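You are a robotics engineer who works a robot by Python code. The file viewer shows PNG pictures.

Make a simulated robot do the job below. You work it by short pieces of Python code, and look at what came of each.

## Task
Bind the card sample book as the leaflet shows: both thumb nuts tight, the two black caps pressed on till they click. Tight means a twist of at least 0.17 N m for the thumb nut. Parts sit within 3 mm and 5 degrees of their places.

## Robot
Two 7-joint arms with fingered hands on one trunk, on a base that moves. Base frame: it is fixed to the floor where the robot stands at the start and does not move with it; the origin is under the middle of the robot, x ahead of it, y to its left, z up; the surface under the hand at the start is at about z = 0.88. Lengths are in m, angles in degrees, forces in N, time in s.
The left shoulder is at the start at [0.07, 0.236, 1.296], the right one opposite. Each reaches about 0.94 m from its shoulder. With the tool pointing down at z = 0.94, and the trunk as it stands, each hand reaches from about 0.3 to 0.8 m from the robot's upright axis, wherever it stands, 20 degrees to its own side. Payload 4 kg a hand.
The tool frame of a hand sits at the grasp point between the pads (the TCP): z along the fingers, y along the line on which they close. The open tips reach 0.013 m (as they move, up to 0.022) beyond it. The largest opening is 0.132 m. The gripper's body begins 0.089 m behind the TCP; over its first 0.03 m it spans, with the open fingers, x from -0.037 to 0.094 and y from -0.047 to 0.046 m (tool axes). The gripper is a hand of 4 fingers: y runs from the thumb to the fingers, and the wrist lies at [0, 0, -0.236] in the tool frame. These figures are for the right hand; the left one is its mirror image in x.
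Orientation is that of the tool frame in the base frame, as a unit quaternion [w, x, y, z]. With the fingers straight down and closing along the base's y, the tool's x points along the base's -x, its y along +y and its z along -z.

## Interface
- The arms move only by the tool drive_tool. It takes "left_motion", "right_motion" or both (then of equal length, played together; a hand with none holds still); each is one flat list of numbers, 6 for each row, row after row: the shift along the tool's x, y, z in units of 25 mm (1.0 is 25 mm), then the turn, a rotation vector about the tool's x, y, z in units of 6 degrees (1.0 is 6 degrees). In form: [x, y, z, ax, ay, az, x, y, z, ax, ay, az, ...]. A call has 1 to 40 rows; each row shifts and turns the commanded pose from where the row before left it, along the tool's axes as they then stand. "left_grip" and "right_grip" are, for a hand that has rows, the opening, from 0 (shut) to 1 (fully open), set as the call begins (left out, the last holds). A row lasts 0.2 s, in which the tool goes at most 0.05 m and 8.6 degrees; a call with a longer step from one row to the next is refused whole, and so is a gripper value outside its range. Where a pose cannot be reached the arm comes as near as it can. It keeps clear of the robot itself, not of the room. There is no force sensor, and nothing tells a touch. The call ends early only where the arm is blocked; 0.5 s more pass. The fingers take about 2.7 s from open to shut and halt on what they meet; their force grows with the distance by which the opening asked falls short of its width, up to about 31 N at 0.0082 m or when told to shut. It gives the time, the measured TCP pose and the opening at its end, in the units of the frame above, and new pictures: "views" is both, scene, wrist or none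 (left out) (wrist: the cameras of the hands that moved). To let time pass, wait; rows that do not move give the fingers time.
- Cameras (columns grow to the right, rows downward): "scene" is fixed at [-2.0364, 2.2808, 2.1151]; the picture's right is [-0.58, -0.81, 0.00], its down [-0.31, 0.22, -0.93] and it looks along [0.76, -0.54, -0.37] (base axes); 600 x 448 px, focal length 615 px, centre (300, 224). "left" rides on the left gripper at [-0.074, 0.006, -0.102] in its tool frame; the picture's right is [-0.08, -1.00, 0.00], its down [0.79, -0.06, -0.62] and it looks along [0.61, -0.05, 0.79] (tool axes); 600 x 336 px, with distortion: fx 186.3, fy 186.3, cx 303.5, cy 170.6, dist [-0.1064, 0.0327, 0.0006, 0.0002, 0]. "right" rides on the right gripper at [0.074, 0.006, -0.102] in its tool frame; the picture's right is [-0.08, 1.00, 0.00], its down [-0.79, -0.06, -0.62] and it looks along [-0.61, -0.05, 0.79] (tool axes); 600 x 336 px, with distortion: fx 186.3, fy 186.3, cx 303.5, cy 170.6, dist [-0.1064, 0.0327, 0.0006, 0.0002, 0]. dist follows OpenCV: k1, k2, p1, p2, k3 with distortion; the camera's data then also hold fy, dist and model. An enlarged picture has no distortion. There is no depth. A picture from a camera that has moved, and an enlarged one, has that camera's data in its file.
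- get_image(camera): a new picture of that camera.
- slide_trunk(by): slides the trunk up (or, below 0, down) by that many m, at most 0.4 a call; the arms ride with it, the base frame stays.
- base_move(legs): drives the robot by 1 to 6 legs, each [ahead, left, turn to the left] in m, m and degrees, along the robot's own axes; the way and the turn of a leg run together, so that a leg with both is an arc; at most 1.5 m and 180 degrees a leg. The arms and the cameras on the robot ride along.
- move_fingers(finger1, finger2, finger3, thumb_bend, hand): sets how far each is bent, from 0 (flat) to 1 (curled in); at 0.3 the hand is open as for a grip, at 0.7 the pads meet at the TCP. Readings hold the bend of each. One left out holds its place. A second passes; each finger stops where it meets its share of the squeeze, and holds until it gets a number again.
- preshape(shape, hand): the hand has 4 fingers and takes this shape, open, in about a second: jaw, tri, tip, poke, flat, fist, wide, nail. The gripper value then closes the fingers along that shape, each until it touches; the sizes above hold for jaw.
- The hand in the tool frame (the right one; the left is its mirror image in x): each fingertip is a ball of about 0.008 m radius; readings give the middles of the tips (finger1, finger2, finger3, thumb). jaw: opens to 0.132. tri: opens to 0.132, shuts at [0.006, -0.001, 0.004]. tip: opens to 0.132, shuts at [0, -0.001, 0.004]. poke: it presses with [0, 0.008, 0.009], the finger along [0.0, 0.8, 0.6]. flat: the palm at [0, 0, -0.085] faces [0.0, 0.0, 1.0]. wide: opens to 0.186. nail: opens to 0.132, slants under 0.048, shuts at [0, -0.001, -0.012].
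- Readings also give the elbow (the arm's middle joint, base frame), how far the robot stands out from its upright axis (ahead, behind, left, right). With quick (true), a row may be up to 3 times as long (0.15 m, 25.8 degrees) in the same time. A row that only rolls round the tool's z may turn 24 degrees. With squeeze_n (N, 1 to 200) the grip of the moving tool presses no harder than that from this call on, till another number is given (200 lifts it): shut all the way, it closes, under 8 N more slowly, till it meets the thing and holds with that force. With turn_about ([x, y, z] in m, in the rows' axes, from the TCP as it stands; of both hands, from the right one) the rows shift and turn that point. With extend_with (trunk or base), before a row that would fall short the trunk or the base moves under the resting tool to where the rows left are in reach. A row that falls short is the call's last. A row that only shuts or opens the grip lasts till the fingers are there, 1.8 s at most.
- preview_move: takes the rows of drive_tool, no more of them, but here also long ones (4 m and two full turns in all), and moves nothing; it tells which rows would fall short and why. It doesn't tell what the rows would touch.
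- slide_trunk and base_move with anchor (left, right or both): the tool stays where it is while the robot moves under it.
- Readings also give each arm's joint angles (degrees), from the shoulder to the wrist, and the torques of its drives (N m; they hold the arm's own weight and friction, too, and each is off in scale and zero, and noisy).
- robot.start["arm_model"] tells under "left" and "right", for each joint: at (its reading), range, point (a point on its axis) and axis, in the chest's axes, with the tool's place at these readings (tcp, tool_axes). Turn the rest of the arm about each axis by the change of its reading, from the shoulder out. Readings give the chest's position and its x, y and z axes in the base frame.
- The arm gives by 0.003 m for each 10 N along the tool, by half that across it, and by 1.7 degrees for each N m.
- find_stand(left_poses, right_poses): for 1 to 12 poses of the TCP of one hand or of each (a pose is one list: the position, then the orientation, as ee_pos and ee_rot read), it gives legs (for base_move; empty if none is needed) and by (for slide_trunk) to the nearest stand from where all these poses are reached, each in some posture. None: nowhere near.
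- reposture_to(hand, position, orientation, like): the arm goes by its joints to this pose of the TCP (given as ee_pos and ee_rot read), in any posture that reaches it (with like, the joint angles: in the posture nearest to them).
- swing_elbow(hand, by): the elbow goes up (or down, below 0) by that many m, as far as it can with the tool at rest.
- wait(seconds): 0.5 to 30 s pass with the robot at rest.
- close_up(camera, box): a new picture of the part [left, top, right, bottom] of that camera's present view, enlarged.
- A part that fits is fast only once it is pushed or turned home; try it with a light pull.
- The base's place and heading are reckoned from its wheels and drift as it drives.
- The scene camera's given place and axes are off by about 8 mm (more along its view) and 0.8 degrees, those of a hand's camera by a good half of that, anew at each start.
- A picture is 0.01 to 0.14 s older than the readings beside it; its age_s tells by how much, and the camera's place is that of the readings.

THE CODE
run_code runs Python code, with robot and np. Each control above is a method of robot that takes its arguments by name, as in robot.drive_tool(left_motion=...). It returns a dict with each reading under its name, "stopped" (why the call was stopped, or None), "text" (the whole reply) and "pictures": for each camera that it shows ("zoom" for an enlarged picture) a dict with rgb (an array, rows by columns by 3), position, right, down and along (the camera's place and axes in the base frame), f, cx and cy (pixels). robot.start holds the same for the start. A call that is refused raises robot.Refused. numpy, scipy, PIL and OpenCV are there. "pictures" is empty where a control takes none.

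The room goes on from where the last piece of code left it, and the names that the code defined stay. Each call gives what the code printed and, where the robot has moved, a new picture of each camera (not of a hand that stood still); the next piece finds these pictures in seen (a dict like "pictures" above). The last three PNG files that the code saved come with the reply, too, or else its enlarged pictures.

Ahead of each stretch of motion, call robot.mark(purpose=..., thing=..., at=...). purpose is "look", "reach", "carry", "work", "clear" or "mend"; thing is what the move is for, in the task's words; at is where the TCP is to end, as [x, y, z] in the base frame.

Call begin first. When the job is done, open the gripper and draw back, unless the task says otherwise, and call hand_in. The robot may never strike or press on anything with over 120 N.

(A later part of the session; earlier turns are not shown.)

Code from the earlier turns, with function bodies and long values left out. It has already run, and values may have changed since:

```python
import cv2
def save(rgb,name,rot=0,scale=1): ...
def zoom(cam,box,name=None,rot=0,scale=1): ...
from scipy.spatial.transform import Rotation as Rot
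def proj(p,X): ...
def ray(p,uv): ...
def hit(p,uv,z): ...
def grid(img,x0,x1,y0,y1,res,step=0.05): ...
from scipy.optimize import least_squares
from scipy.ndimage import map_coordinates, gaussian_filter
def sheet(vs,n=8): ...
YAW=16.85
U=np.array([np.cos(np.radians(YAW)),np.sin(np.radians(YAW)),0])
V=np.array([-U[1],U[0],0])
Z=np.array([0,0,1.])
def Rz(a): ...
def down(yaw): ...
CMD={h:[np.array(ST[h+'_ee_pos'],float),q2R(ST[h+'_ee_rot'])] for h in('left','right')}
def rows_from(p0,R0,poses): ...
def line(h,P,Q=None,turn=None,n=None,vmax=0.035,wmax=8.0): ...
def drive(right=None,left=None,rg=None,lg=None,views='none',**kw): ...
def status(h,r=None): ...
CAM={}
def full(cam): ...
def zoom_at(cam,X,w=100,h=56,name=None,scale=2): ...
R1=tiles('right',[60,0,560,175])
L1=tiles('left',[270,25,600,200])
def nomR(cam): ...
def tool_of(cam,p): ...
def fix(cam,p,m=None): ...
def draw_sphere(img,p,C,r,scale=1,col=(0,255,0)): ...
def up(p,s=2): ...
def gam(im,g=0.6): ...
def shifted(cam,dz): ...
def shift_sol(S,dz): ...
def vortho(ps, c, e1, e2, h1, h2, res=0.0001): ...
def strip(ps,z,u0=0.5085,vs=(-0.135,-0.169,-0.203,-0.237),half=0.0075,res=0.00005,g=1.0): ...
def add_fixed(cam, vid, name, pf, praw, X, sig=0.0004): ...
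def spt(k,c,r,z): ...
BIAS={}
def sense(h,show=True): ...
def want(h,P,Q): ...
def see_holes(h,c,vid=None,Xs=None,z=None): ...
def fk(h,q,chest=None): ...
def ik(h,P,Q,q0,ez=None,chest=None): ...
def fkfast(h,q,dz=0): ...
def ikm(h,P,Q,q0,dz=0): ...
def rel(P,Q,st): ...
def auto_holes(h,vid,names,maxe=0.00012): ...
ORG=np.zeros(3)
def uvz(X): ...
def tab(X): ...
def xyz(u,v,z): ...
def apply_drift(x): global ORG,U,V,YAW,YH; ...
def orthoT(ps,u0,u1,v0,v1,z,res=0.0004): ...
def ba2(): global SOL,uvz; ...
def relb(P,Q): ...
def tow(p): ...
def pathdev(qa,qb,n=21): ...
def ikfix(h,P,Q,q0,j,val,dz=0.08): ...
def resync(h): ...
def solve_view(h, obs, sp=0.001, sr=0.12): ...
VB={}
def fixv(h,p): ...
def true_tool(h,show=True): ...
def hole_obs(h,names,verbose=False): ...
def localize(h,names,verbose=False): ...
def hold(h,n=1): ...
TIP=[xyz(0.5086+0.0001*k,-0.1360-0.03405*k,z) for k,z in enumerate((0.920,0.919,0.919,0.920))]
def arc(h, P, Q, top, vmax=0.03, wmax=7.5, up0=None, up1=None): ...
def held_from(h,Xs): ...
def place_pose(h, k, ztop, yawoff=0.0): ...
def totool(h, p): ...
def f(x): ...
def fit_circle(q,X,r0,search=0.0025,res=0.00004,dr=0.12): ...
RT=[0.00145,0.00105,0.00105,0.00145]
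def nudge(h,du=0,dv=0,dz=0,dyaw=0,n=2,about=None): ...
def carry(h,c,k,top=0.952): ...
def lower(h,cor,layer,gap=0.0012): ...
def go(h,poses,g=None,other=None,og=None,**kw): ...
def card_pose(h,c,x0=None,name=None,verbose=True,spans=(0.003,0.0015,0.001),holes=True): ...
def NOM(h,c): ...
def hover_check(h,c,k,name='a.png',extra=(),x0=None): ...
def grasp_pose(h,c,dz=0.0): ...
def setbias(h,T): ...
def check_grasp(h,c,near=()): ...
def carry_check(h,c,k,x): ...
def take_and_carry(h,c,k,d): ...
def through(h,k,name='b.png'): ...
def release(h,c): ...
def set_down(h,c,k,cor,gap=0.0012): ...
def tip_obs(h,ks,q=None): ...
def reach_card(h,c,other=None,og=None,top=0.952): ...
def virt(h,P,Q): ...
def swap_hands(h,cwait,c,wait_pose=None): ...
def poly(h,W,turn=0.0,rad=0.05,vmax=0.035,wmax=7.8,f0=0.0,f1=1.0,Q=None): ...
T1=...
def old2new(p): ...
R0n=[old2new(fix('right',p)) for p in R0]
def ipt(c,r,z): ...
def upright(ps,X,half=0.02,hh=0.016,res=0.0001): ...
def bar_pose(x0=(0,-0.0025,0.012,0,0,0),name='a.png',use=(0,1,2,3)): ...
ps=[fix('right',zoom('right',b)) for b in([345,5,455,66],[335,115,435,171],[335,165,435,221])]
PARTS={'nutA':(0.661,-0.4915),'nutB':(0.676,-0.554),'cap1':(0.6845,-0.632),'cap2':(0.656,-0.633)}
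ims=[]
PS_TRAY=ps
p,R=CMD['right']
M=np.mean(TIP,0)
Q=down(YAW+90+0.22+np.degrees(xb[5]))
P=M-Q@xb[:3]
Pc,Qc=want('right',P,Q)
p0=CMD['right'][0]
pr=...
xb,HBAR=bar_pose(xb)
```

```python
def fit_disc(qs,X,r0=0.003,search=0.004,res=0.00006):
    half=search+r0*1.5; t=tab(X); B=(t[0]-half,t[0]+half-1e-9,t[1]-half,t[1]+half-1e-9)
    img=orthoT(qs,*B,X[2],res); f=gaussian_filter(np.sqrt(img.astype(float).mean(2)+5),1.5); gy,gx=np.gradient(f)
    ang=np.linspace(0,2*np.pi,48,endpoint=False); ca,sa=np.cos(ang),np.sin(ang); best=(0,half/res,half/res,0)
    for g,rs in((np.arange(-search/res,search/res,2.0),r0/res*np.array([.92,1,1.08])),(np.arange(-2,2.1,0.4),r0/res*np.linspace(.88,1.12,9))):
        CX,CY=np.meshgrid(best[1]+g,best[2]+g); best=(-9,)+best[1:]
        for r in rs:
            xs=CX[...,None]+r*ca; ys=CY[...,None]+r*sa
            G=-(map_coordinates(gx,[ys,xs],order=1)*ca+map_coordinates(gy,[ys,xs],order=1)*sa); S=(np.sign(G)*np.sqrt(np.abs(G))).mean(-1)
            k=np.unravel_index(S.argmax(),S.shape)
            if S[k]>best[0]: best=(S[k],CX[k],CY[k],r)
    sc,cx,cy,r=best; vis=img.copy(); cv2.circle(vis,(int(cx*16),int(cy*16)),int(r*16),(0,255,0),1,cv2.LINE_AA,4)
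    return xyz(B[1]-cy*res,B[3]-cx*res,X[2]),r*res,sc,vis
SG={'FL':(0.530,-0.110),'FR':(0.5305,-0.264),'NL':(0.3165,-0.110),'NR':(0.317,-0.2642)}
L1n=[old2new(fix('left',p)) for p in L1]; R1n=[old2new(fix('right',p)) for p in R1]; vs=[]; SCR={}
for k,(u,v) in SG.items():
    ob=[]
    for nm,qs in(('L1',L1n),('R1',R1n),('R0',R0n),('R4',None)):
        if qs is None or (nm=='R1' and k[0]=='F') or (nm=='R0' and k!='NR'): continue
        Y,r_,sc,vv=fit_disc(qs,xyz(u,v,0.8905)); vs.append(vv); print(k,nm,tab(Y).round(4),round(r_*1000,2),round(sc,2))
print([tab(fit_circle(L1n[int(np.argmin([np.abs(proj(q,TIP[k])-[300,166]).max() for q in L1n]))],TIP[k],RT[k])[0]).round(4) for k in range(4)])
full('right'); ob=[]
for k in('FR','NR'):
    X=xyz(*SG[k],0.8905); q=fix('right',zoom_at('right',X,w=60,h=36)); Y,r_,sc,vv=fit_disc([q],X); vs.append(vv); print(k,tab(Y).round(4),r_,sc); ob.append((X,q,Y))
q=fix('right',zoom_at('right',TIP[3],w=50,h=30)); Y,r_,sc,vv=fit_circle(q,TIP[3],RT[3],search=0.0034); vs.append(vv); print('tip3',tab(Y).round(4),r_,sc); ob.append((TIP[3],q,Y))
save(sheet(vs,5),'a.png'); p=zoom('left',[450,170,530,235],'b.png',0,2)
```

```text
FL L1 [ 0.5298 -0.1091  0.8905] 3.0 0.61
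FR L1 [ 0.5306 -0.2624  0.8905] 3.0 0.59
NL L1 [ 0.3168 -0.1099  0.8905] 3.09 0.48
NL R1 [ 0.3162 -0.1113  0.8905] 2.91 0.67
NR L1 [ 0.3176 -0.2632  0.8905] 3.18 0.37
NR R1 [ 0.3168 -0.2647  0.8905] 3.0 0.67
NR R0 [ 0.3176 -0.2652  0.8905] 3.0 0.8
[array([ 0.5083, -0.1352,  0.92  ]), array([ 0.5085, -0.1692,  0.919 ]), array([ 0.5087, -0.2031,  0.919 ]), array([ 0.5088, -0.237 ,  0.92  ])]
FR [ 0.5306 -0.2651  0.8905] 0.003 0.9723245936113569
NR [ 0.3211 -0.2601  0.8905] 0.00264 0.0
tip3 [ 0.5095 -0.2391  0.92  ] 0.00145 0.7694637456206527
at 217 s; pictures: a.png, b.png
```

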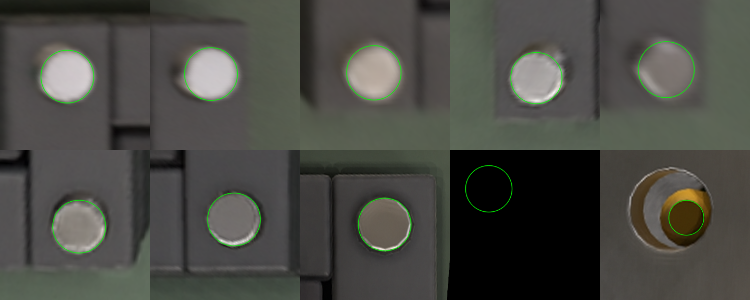

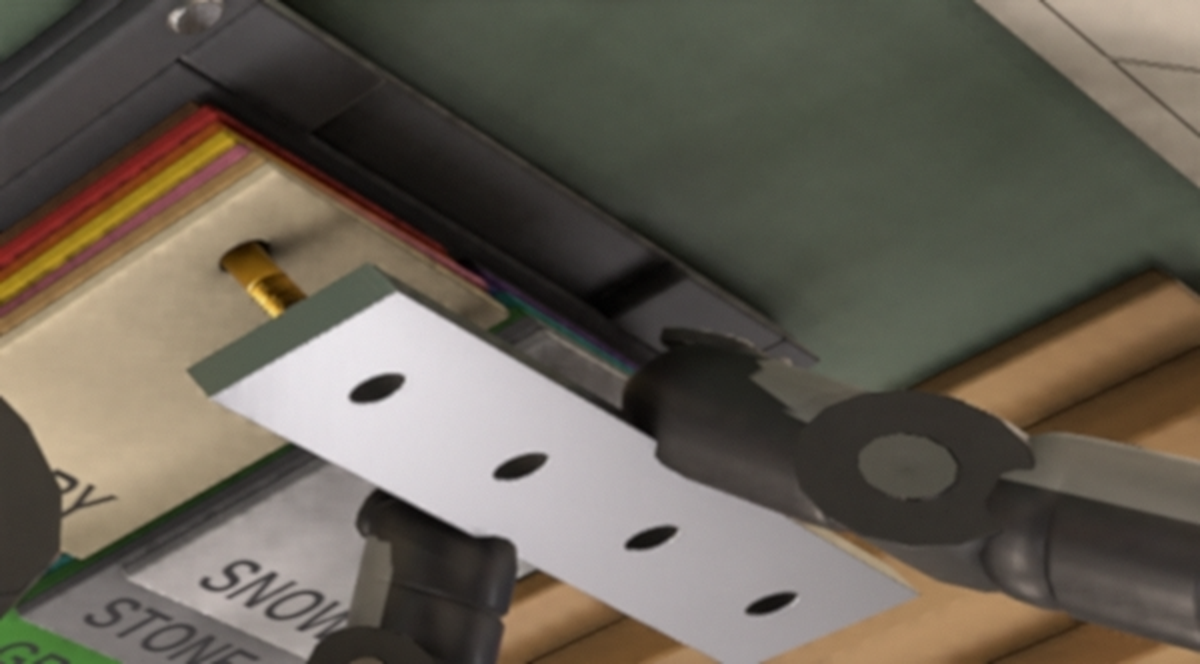

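```python
ql=fix('left',p)
az=lambda uv:(lambda d:np.arctan2(d@V,d@U))(ray(ql,np.array(uv)/2))
dist=np.linalg.norm((TIP[0]-ql['position'])[:2])
print('hole0 from post0 across view, mm',[(az((377,388))-az(a))*dist*1000 for a in((247,258),(266,279),(283,298))], 'view azimuth',np.degrees(az((377,388))))
VB['right'],e=solve_view('right',[ob[2]],sp=0.0015,sr=0.05); P,R=true_tool('right')
Rb=Rot.from_rotvec(xb[3:]).as_matrix()
D=np.array([uvz(P+R@(HBAR[k]+Rb@[0,0,0.005])-TIP[k]) for k in range(4)]); print((D*1000).round(2))
```

```text
hole0 from post0 across view, mm [np.float64(0.3005695849435102), np.float64(0.4242541296518468), np.float64(0.5500997839534887)] view azimuth -99.50457108002517
right true tcp [ 0.5089 -0.1859  0.9294] bias [-0.18  0.99  0.88] [-0.02  0.1   0.11] tilt [ -0.1   -0.09 -89.84] | view corr [-0.62  0.89  0.13] [0. 0. 0.]
[[ 0.49 -0.08  3.55]
 [ 0.55 -0.08  4.22]
 [ 0.6  -0.07  3.9 ]
 [ 0.66 -0.07  2.57]]
at 217 s; pictures: none, as the robot has not moved
```

```python
p0,R0_=CMD['right']
r=drive([(p0-0.0001*U+z*Z,R0_) for z in(-0.0015,-0.0045,-0.0085,-0.0121)]); status('right')
full('right'); p=zoom('right',[190,30,420,225]); save(gam(up(p,2),0.8),'a.png'); p=zoom('left',[450,170,530,235],'b.png',0,2)
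```

```text
right t 218.3 uvz [ 0.5113 -0.1882  0.9173] err mm [-0.1 -1.4  0.9] rot err [-0.06  0.12  0.17] w 0.0202
  tips [[0.0232, 0.0783, 0.0032], [0.0003, 0.0164, 0.0051], [-0.0225, 0.0783, 0.0031], [0.0004, -0.0188, 0.0029]] q [85.1, 8.9, -109.6, 90.5, -69.7, -5.3, -5.7] tq [18.84, -0.24, 8.84, 0.07, 0.21, 0.08, -0.06]
at 218 s; pictures: scene, right, a.png, b.png
```

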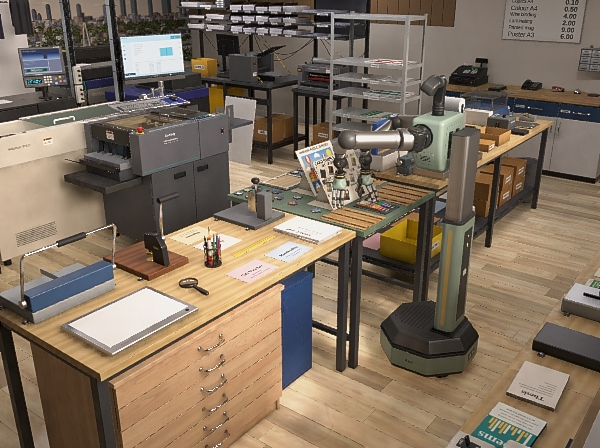

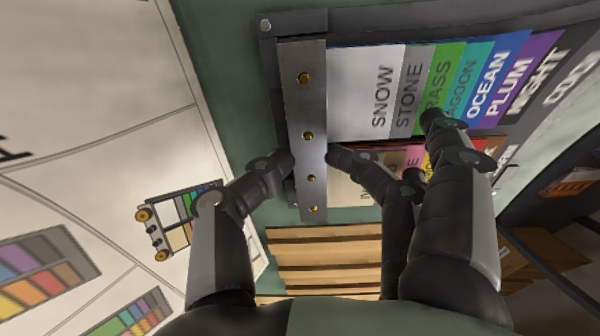

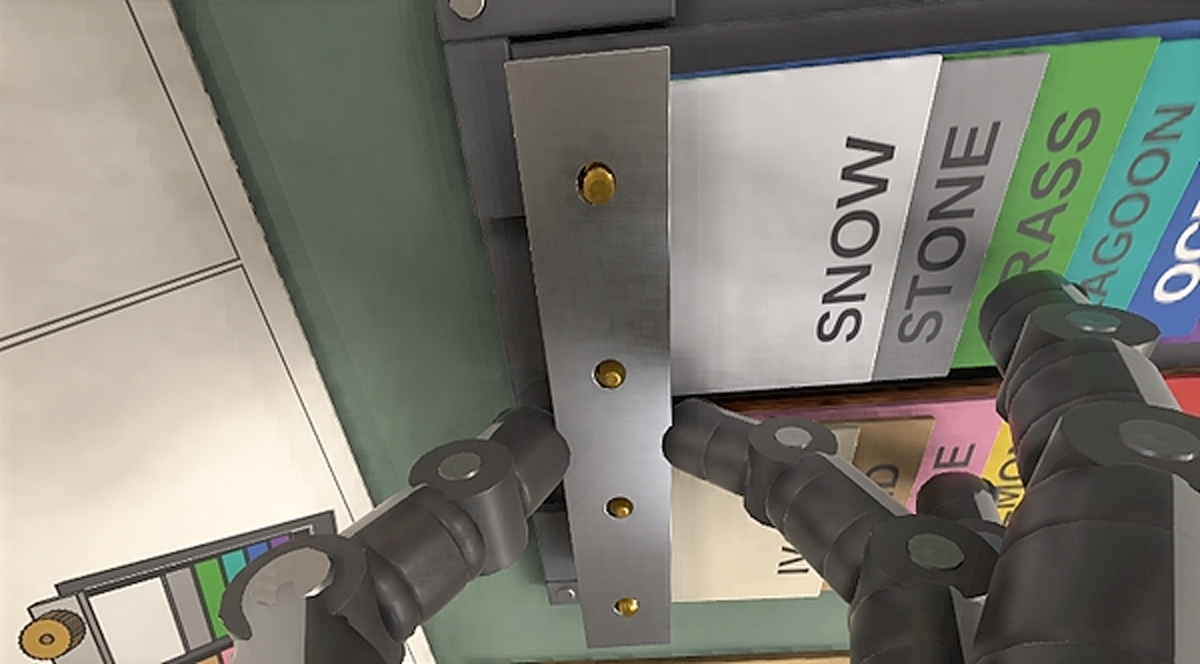

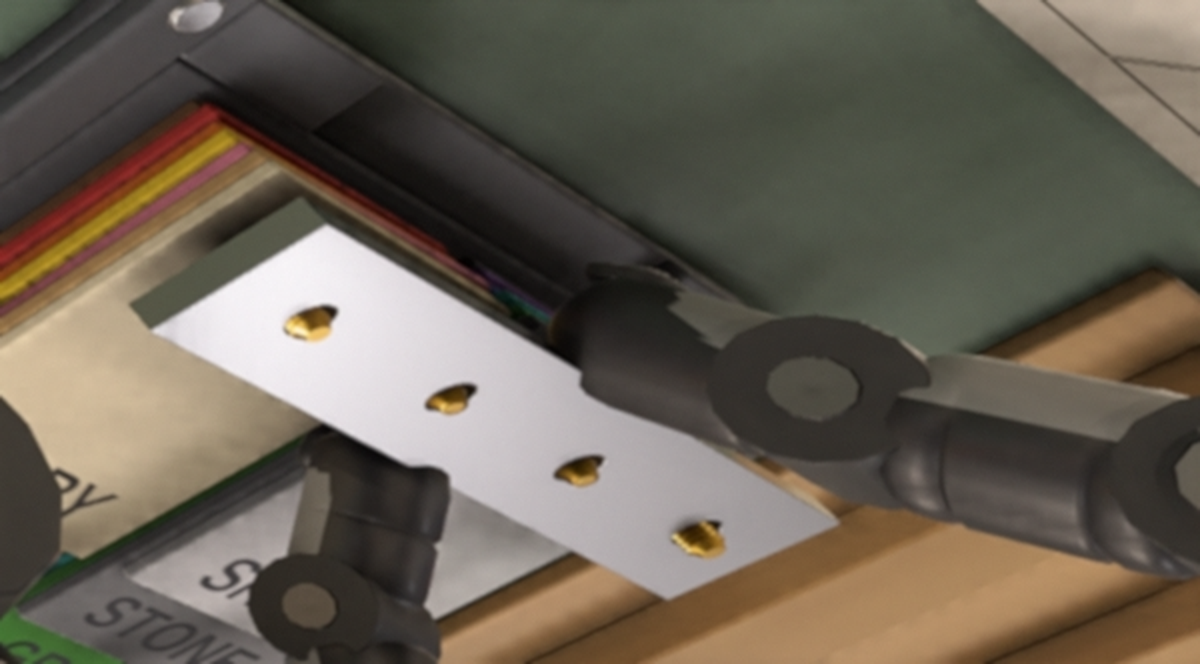

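```python
robot.mark(purpose='clear',thing='bar',at=list(xyz(0.509,-0.186,0.95)))
r=drive(hold('right',1),rg=0.036/0.132); status('right')
xb2,HB3=bar_pose((0.0013,-0.0003,0.009,0,0,0),use=(3,2))
p=zoom('left',[450,170,530,235],'b.png',0,2)
full('left'); c0=xyz(0.5086,-0.1191,0.903); q=fix('left',zoom_at('left',c0,w=60,h=34))
im=gam(vortho([q],c0,-U,Z,0.03,0.016,0.00005),0.7).copy()
for k in range(-15,16): cv2.line(im,(0,320+k*20),(30 if k%5==0 else 15,320+k*20),(0,255,255),1)
save(im,'c.png')
```

```text
right t 220.0 uvz [ 0.511  -0.1883  0.9172] err mm [-0.4 -1.5  0.8] rot err [-0.06  0.12  0.17] w 0.0354
  tips [[0.0231, 0.102, -0.0127], [0.0005, 0.0257, 0.0065], [-0.0223, 0.1008, -0.0103], [0.0003, -0.0274, 0.0034]] q [85.1, 9.0, -109.6, 90.6, -69.7, -5.3, -5.7] tq [19.15, -0.01, 8.67, 0.09, 0.04, 0.18, -0.1]
bar in hand [ 1.42 -0.1   7.05] [-0.02  0.17 -0.41] [(7.08, 0.35), (6.55, 0.03)] res [[-6.8, 3.0], [-0.2, -0.3]] 0.51
at 220 s; pictures: scene, right, a.png, b.png, c.png
```

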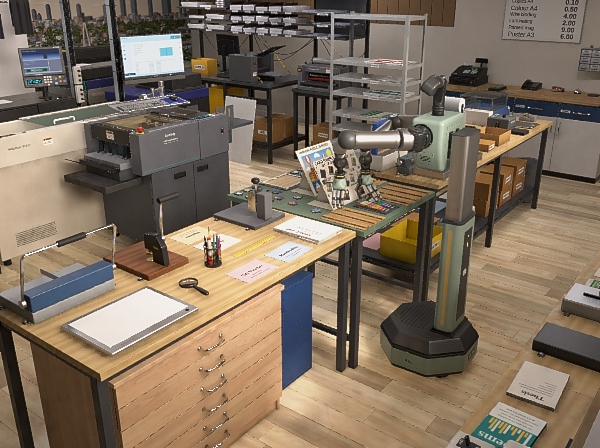

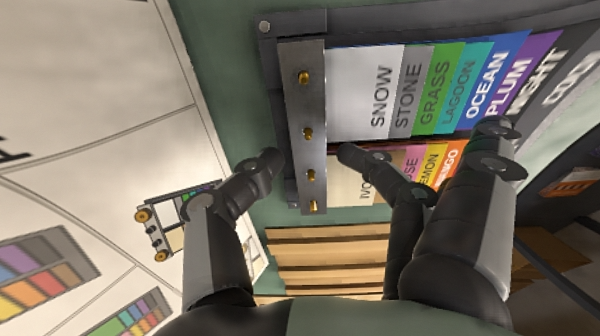

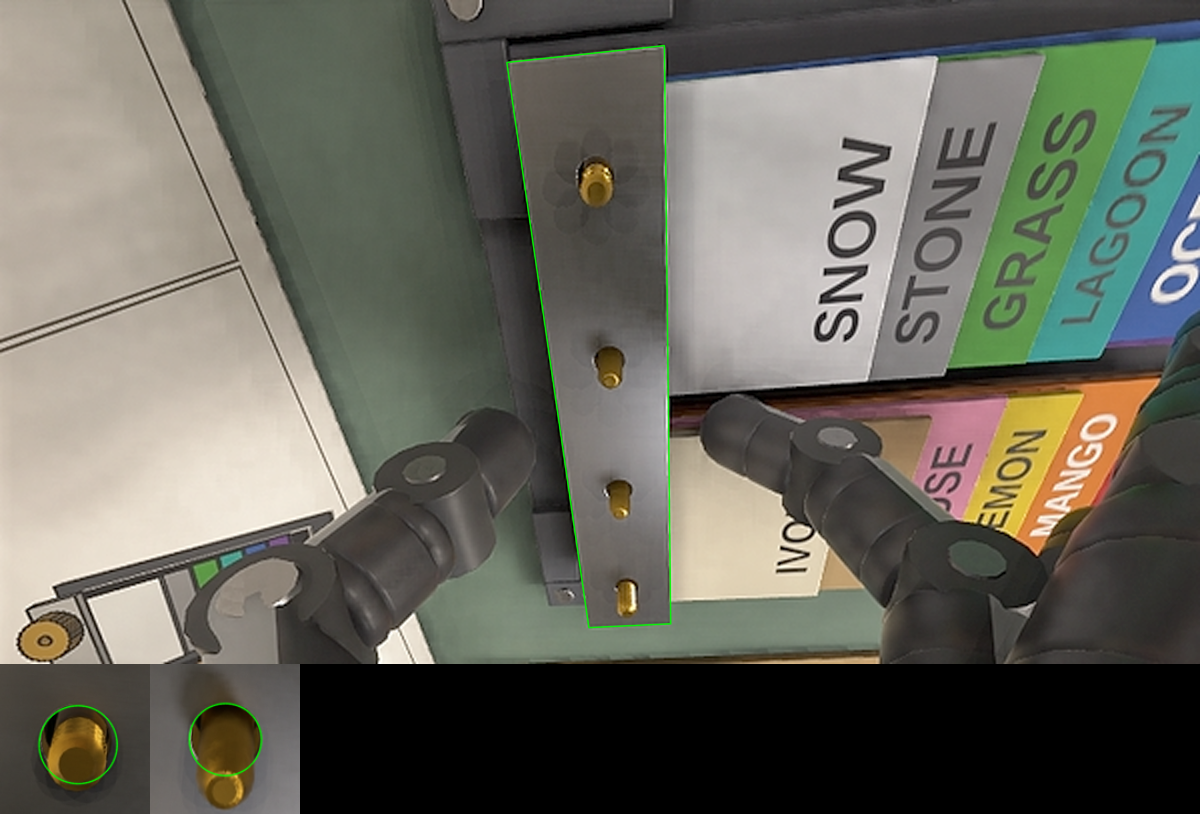

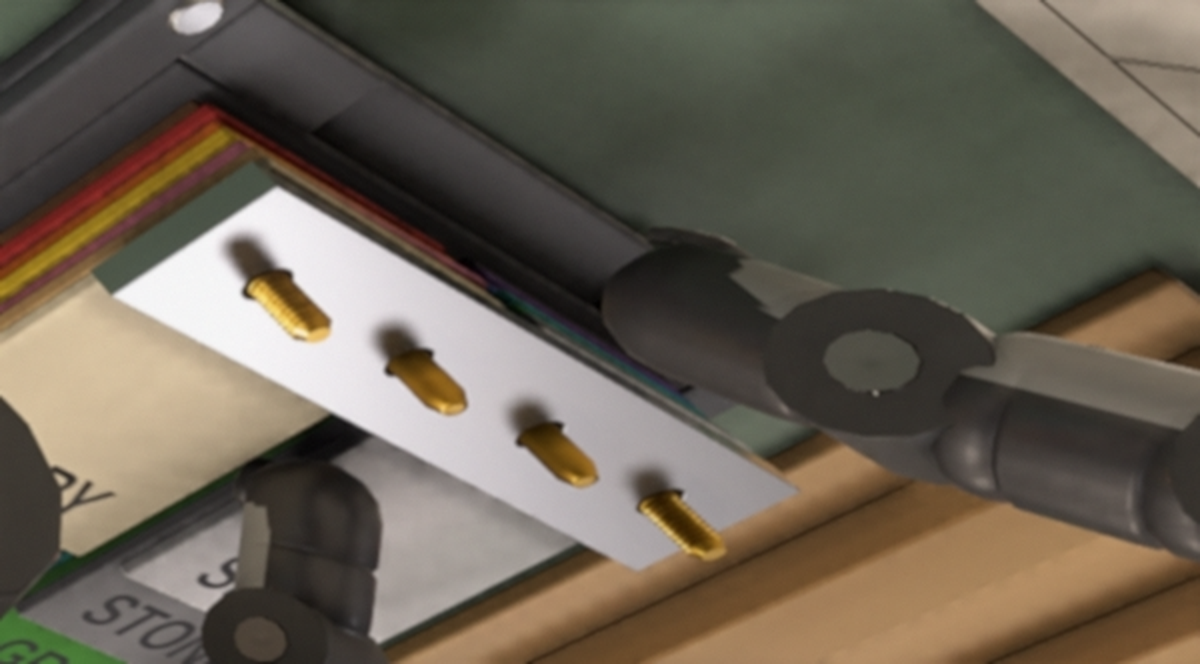

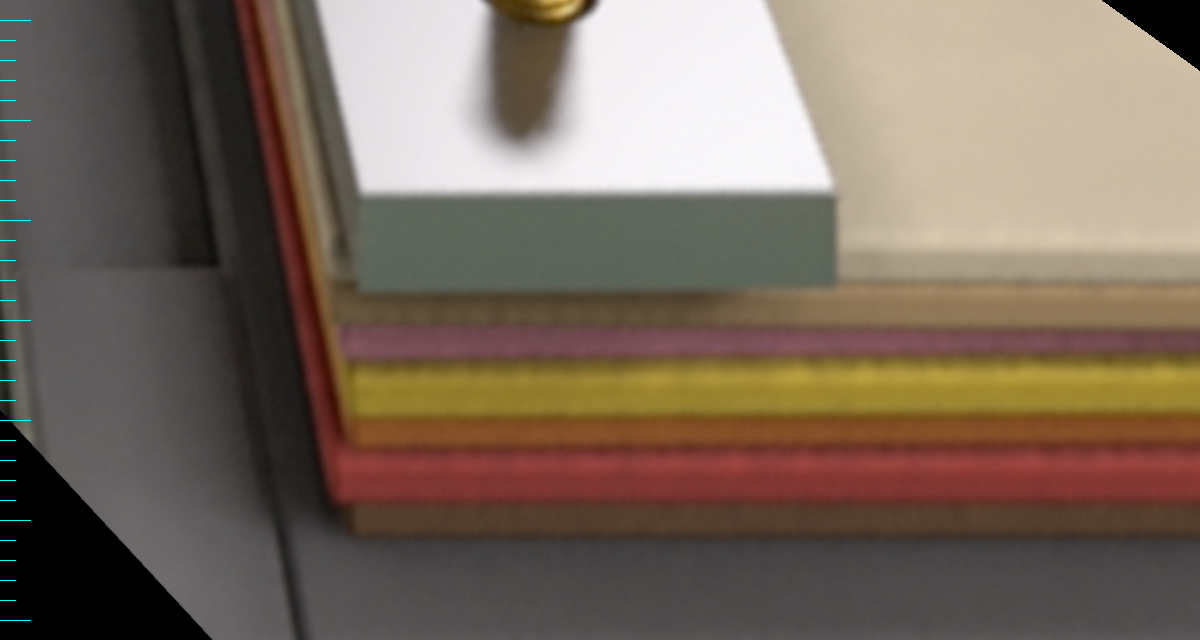

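```python
P,R=tool_of('right',full('right')); c0=P+R@np.array([0,0,-0.008])
ps=[fix('left',zoom('left',b)) for b in([455,180,555,236],[455,215,555,271])]
im=gam(vortho(ps,c0,-U,Z,0.06,0.028,0.0001),0.6).copy()
for k in range(-25,26,5): cv2.line(im,(0,280+k*10),(20,280+k*10),(0,255,255),1)
for k in range(-55,56,5): cv2.line(im,(600+k*10,0),(600+k*10,15),(0,255,255),1)
save(im,'a.png')
p=zoom('scene',[360,180,400,210],'b.png',0,2)
p=zoom('right',[130,180,230,270],'c.png',90,2)
```

```text
at 220 s; pictures: a.png, b.png, c.png
```

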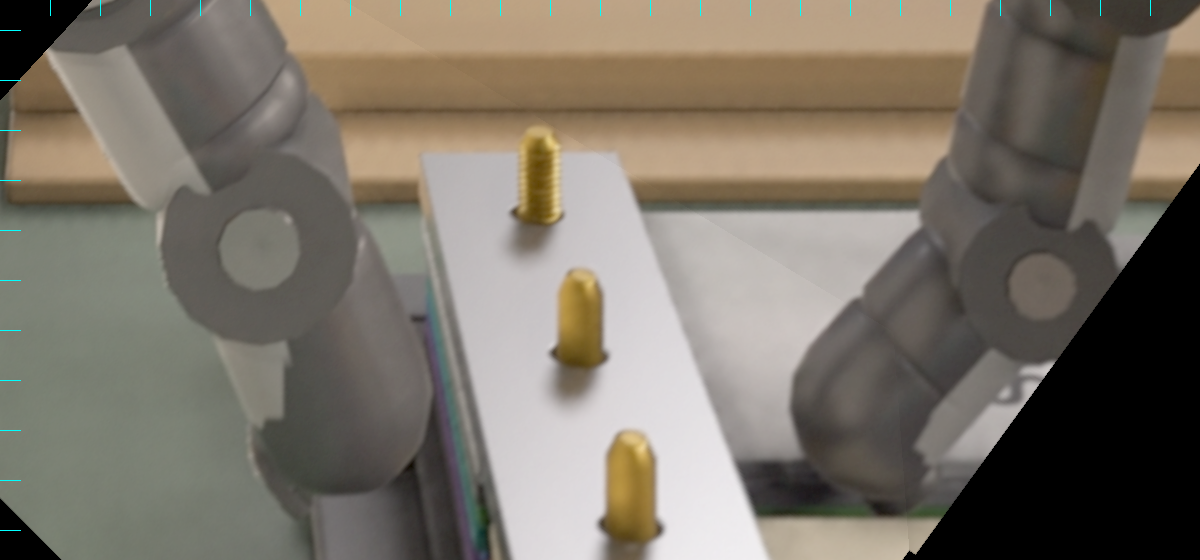

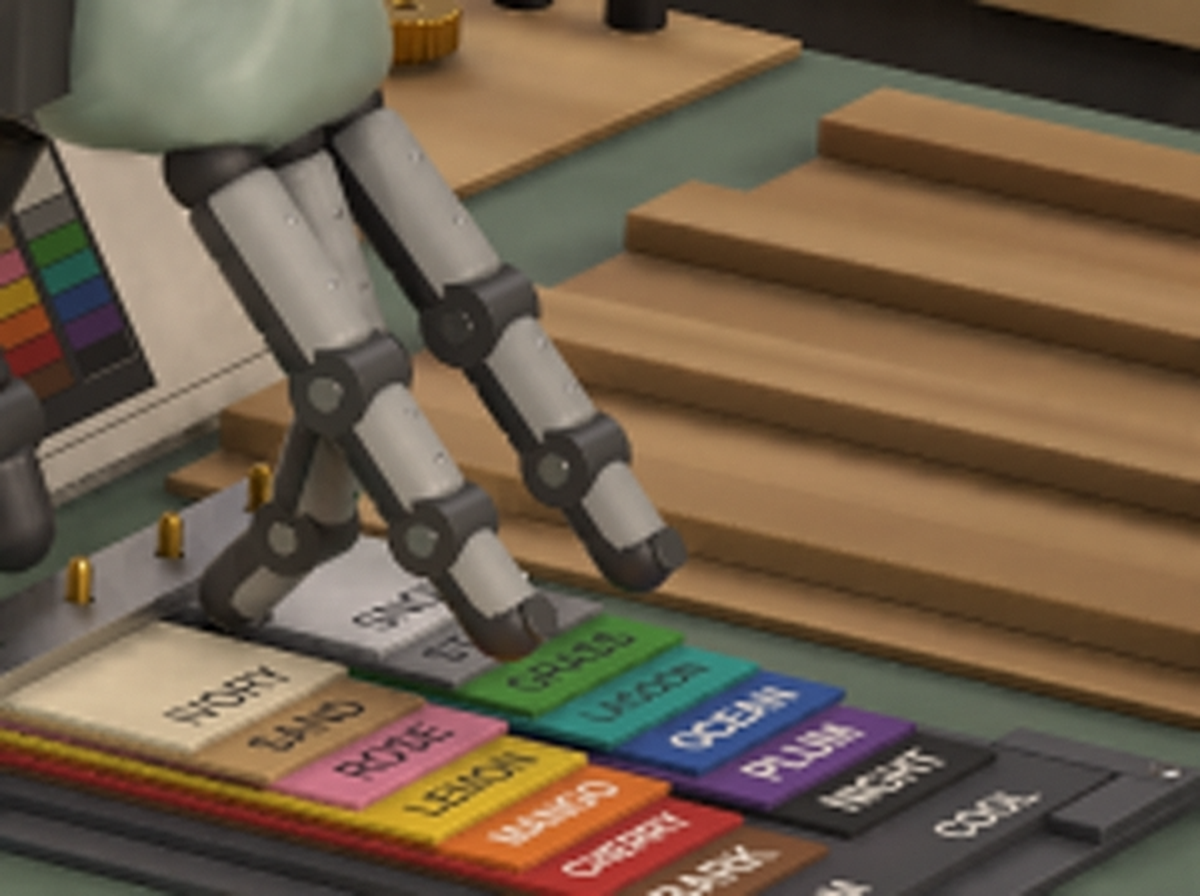

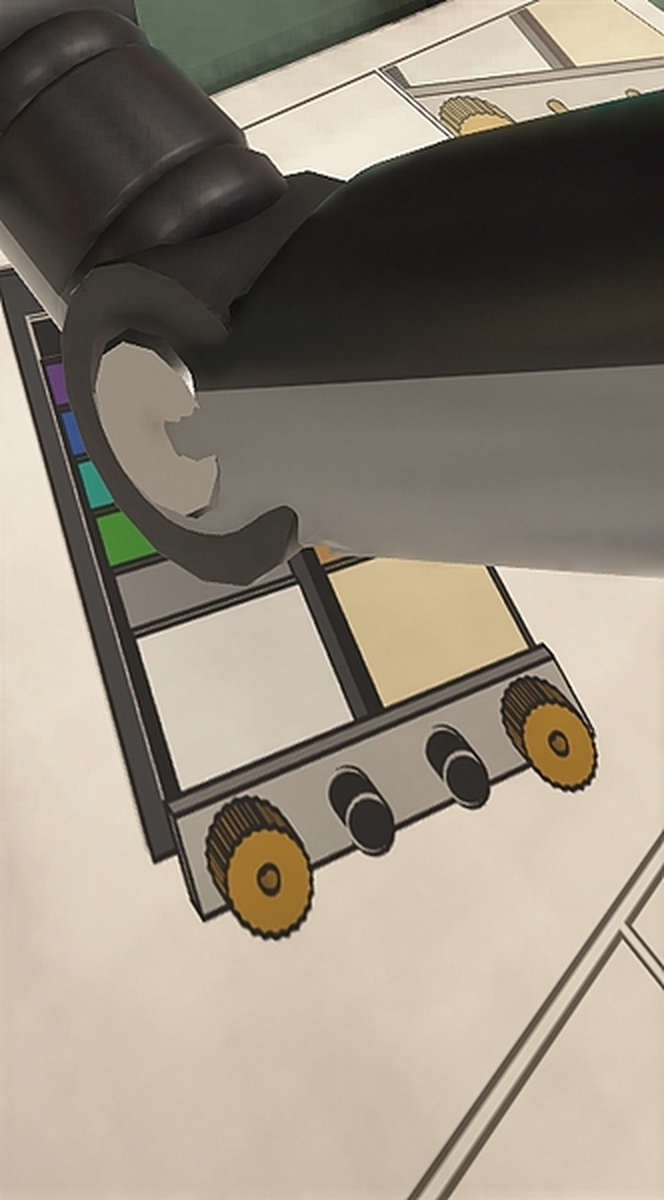

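```python
NUT={'A':(0.6575,-0.4895),'B':(0.6725,-0.552)}
TB=(0.0003*U+0.0008*V+0.0008*Z,np.eye(3)); BIAS['right']=TB
Pc,Qc=want('right',xyz(*NUT['A'],0.918),down(YAW+135)); p0=CMD['right'][0]
pr=poly('right',[np.array([p0[0],p0[1],0.96]),xyz(0.505,-0.52,0.96),np.array([Pc[0],Pc[1],0.955]),Pc],rad=[0.02,0.07,0.03],vmax=0.038,Q=Qc,turn=45,f0=0.15,f1=0.85)
t=robot.preview_move(right_motion=rows_from(*CMD['right'],pr))['text']; print(len(pr),t[:100])
robot.mark(purpose='reach',thing='thumb nut',at=list(xyz(*NUT['A'],0.898)))
r=drive(pr,rg=0.034/0.132); status('right')
full('right'); pn=zoom_at('right',xyz(*NUT['A'],0.895),w=130,h=72); save(gam(up(pn,2),0.8),'a.png')
```

```text
20 every row is in reach
right fingertips at the last pose, as now bent (base frame): [[0.74, -0.389, 0
right t 224.9 uvz [ 0.6595 -0.4916  0.9176] err mm [-0.2 -1.3  0.4] rot err [ 0.02  0.26 -0.  ] w 0.0336
  tips [[0.0231, 0.102, -0.0127], [0.0004, 0.0246, 0.005], [-0.023, 0.0995, -0.01], [-0.0001, -0.0257, 0.0024]] q [91.9, 34.9, -122.8, 72.2, -59.9, 10.8, -92.4] tq [21.8, -0.17, 8.33, -2.25, -0.01, -0.02, 0.01]
at 225 s; pictures: scene, right, a.png
```

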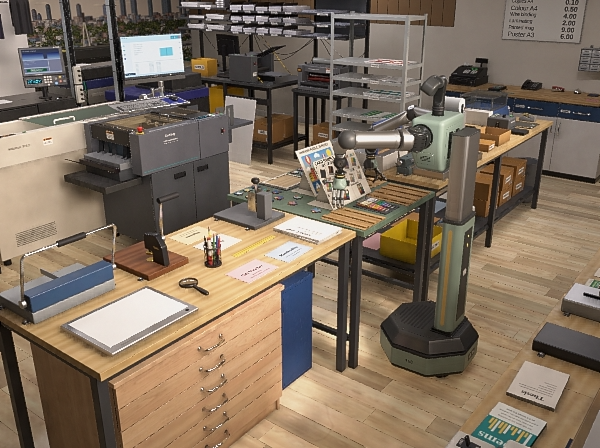

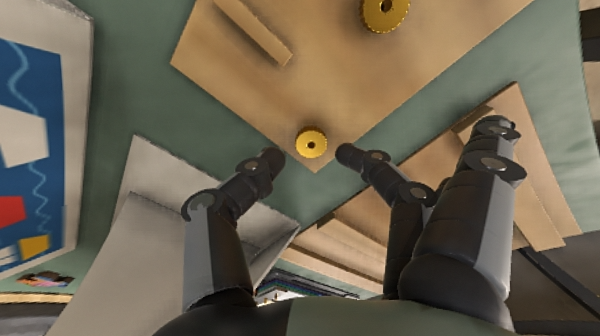

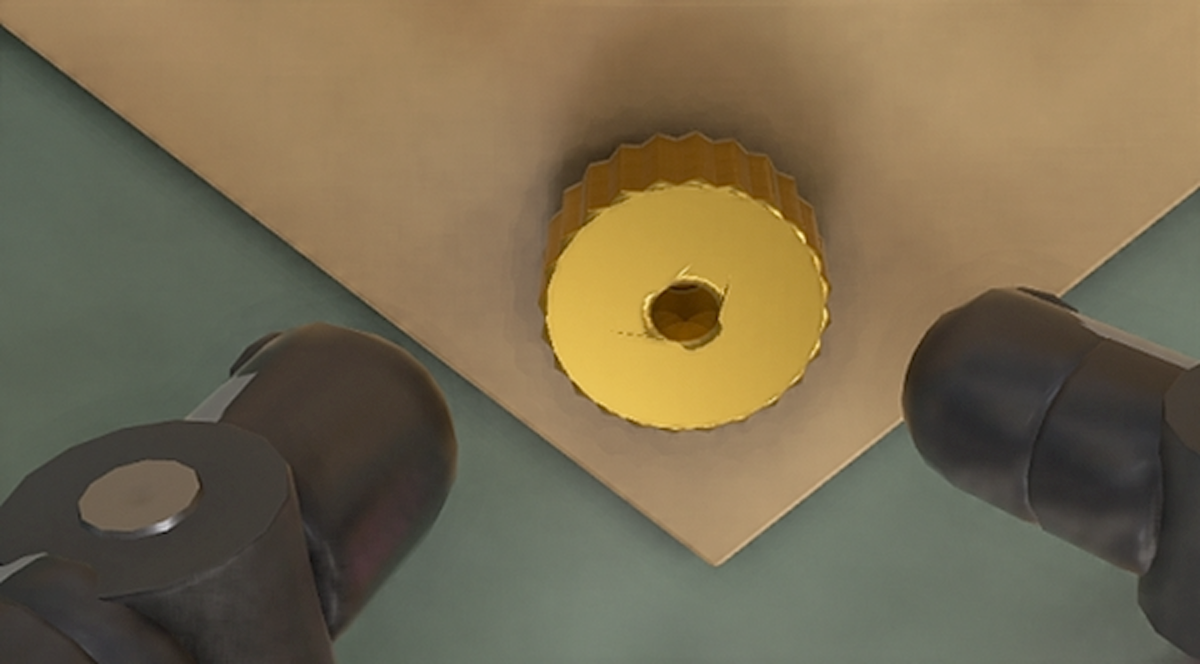

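```python
def fit_ring(qs,X,r0,span=0.003,res=0.0001,angs=None,sign=-1,chan=None,frame=None):
    # edge of a round flat top: returns centre, radius; qs in the base frame (frame None) 
    half=r0+span*2+0.001; t=tab(X); B=(t[0]-half,t[0]+half-1e-9,t[1]-half,t[1]+half-1e-9)
    img=orthoT(qs,*B,X[2],res); g=img.astype(float); f=gaussian_filter(g[...,1] if chan is None else chan(g),1.0)
    cx=cy=half/res; r=r0/res; angs=np.radians(np.arange(0,360,3)) if angs is None else angs
    for sp in(span,span/2,span/4):
        rs=np.arange(-sp/res,sp/res,0.25); pts=[]
        for a in angs:
            pr_=map_coordinates(f,[cy+(r+rs)*np.sin(a),cx+(r+rs)*np.cos(a)],order=1); gr=sign*np.gradient(pr_); k=gr.argmax()
            pts.append([cx+(r+rs[k])*np.cos(a),cy+(r+rs[k])*np.sin(a)])
        pts=np.array(pts); s=least_squares(lambda q:np.hypot(pts[:,0]-q[0],pts[:,1]-q[1])-q[2],[cx,cy,r],loss='cauchy',f_scale=1.5); cx,cy,r=s.x
    vis=gam(img,0.8).copy(); cv2.circle(vis,(int(cx*16),int(cy*16)),int(r*16),(0,255,0),1,cv2.LINE_AA,4)
    return xyz(B[1]-cy*res,B[3]-cx*res,X[2]),r*res,np.median(np.abs(s.fun))*res,vis
qn=fix('right',pn); X0=hit(qn,np.array([686,312])/2,0.895)
Y1,r1,e1,v1=fit_ring([qn],X0,0.0118); Y2,r2,e2,v2=fit_ring(PS_TRAY,xyz(0.655,-0.489,0.895),0.0118)
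print(tab(Y1),r1,e1,tab(Y2),r2,e2)
def tri2(O1,Y1,O2,Y2):
    A=np.zeros((3,3));b=np.zeros(3)
    for O,Y in((O1,Y1),(O2,Y2)):
        d=(Y-O)/np.linalg.norm(Y-O);M=np.eye(3)-np.outer(d,d);A+=M;b+=M@O
    return np.linalg.solve(A,b)
print('tri',tab(tri2(qn['position'],Y1,PS_TRAY[0]['position'],Y2)))
P,R=tool_of('right',CAM['right']); print('tool',tab(P),'cmd',tab(CMD['right'][0]),'nut in tool',R.T@(Y1-P)*1000)
# nut's height: the bottom ridges on the camera's side
for uv in((693,131),(660,133),(728,138)):
    d=ray(qn,np.array(uv)/2); O=qn['position']; zs=np.linspace(0.880,0.895,301); Xs=O+d*((zs-O[2])/d[2])[:,None]; rr=np.linalg.norm((Xs-Y1)[:,:2],axis=1); print([round(float(zs[np.argmin(np.abs(rr-rq))]),4) for rq in(0.012,0.0124)])
save(np.hstack([v1,v2]),'a.png')
```

```text
[ 0.65566051 -0.49092078  0.895     ] 0.012026727621718239 5.299091015016728e-05 [ 0.65507774 -0.48894352  0.895     ] 0.011956102482973031 8.074934925477778e-05
tri [ 0.65658611 -0.49204445  0.89770998]
tool [ 0.65718798 -0.49031815  0.91736797] cmd [ 0.6572 -0.4903  0.9172] nut in tool [-0.56945735  1.44955795 22.37401827]
[0.8847, 0.8856]
[0.8847, 0.8856]
[0.885, 0.8859]
at 225 s; pictures: a.png
```

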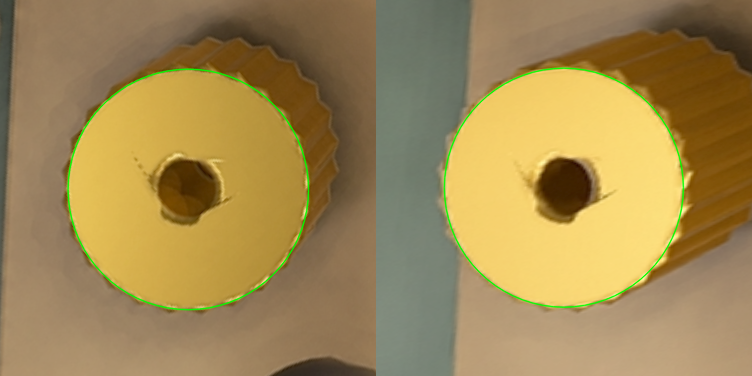

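```python
pb=zoom('right',[195,0,315,80]); qb=fix('right',pb)
T1f=[fix('right',p) for p in T1]
B=(0.695,0.765,-0.555,-0.505)
save(np.hstack([grid(gam(orthoT(ps_,*B,0.8933,0.0001),0.8),*B,0.0001,0.01) for ps_ in(T1f,[qb])]),'a.png')
save(gam(up(pb,2),0.8),'b.png'); print(tab(qb['position']),tab(T1f[0]['position']))
```

```text
[ 0.70744881 -0.5434488   1.02073226] [ 0.72186405 -0.63524567  1.04893912]
at 225 s; pictures: a.png, b.png
```

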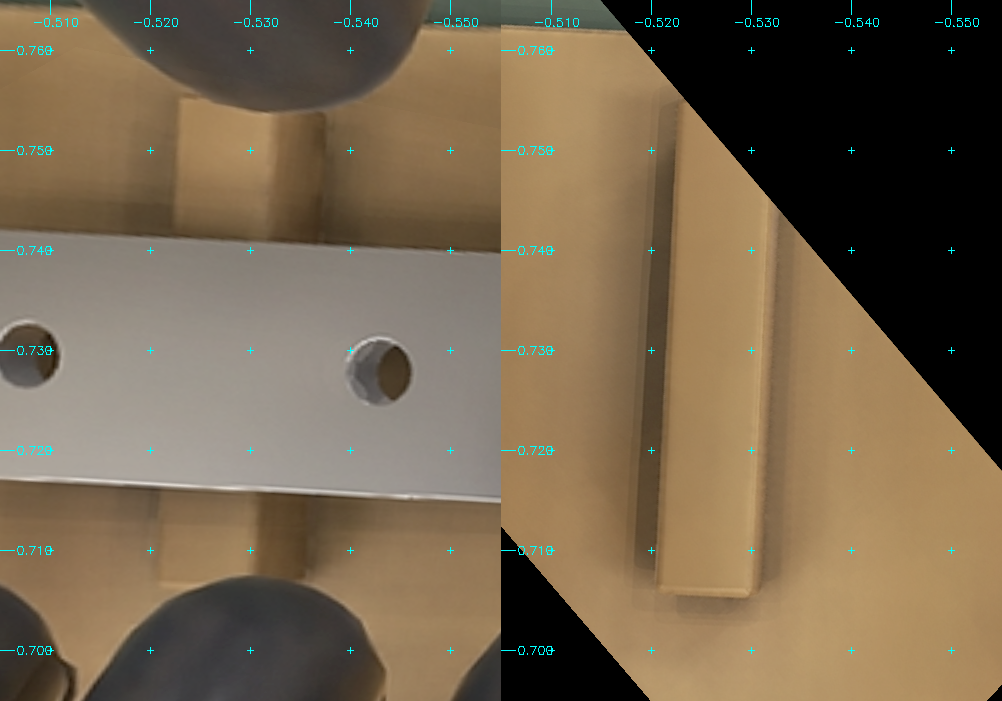

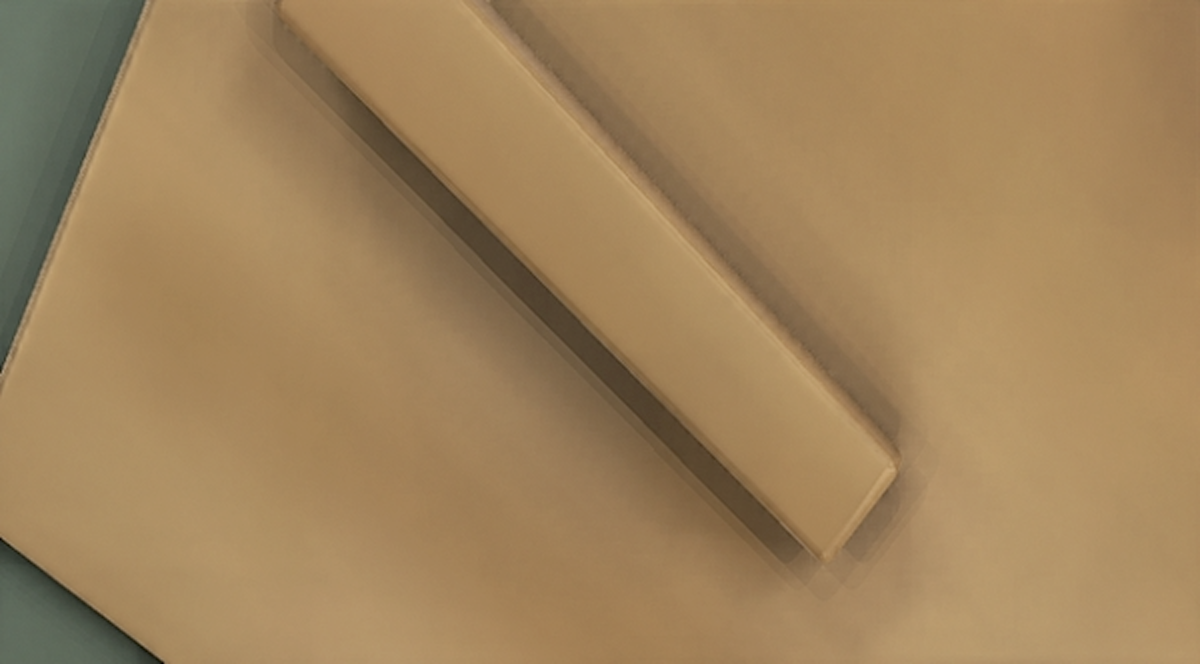

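```python
RN=0.011956*0.9975
def nut_in_hand(x0,name='a.png',h='right',w=120,hh=68):
    full(h); ct=totool(h,CAM[h]); c=proj(ct,np.array(x0)); pz=zoom(h,[int(c[0]-w/2),int(c[1]-hh/2),int(c[0]+w/2),int(c[1]+hh/2)])
    q=totool(h,pz); F=np.diag([1,-1,-1.]); Tm=np.array([U,V,Z]).T
    # express the tool frame (z flipped) as a table frame so that fit_ring can be used
    qq=dict(q); qq['position']=ORG+Tm@F@q['position']
    for a in('right','down','along'): qq[a]=Tm@F@q[a]
    X=ORG+Tm@F@np.array(x0,float)
    for it in range(2):
        Y,r_,e,v=fit_ring([qq],X,RN,span=0.003 if it==0 else 0.0015); O=qq['position']; X=O+(Y-O)*RN/r_
    x=F@Tm.T@(X-ORG); print('nut top in tool',(x*1000).round(2),'fit',round(e*1000,3))
    im=gam(up(pz,1.4),0.8); v=cv2.resize(v,(im.shape[0],im.shape[0])); save(np.hstack([im,v]),name); return x
p0,R0_=CMD['right']
r=drive(line('right',p0+R0_@np.array([-0.0001,0.0019,0.0188]),n=4)); status('right')
xn=nut_in_hand((0,-0.0005,0.0025),'b.png')
```

```text
right t 226.0 uvz [ 0.6587 -0.4913  0.8994] err mm [0.5 0.2 1. ] rot err [ 0.02  0.26 -0.  ] w 0.0341
  tips [[0.0231, 0.102, -0.0127], [0.0004, 0.0246, 0.005], [-0.023, 0.0995, -0.01], [-0.0001, -0.0257, 0.0024]] q [89.7, 34.1, -123.1, 70.3, -58.2, 10.4, -92.9] tq [20.3, 0.14, 7.11, -1.84, 0.29, -0.06, -0.07]
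nut top in tool [-0.19  0.56  2.76] fit 0.073
at 226 s; pictures: scene, right, b.png
```

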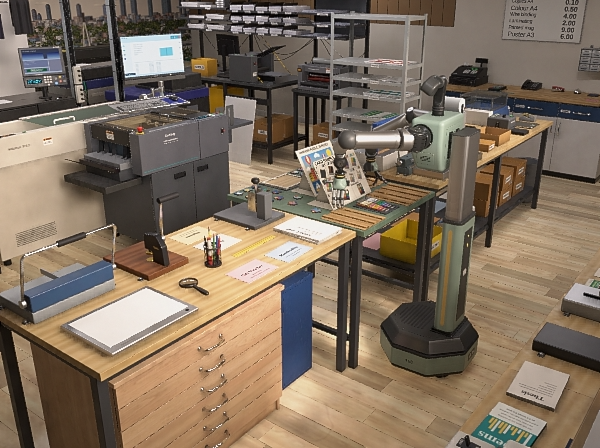

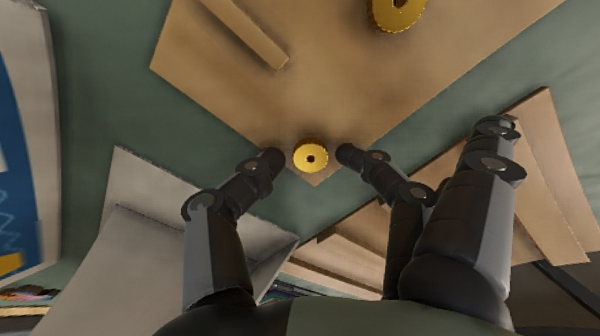

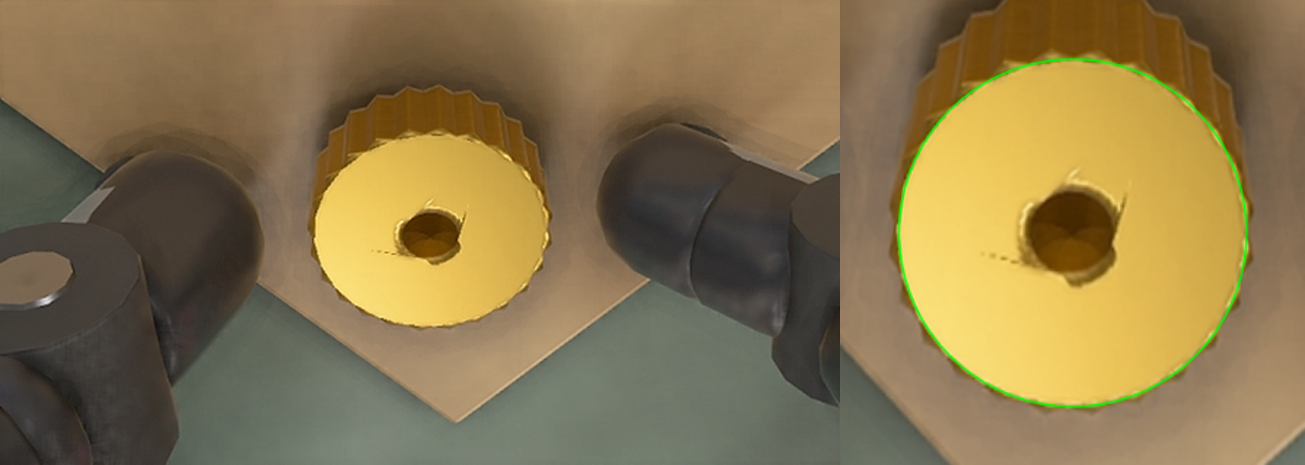

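```python
r=drive(nudge('right',dz=-0.0008,n=1)*5,rg=0.0,squeeze_n=8); status('right')
robot.mark(purpose='carry',thing='thumb nut',at=list(xyz(0.5086,-0.136,0.926)))
r=drive(nudge('right',dz=0.016,n=3)); status('right')
xn=nut_in_hand((0,0,0.002))
```

```text
right t 227.9 uvz [ 0.6583 -0.4908  0.8989] err mm [0.1 0.7 1.3] rot err [ 0.12  0.2  -0.  ] w 0.0207
  tips [[0.0228, 0.0866, -0.0006], [-0.0001, 0.0162, 0.0048], [-0.0231, 0.0879, -0.0001], [-0.0001, -0.0204, 0.003]] q [89.6, 34.2, -123.1, 70.4, -58.1, 10.3, -92.8] tq [20.25, 0.63, 6.98, -1.94, -0.18, 0.09, -0.03]
right t 228.9 uvz [ 0.6579 -0.4915  0.9134] err mm [-0.3 -0.  -0.2] rot err [ 0.02  0.26 -0.  ] w 0.0206
  tips [[0.0234, 0.0793, 0.0034], [-0.0001, 0.0162, 0.0048], [-0.0227, 0.0844, 0.0017], [-0.0001, -0.0204, 0.003]] q [91.3, 34.9, -122.7, 72.0, -59.7, 10.5, -92.6] tq [21.27, -0.56, 8.07, -2.18, 0.01, 0.1, -0.12]
nut top in tool [0.12 0.15 2.4 ] fit 0.101
at 229 s; pictures: scene, right, a.png
```

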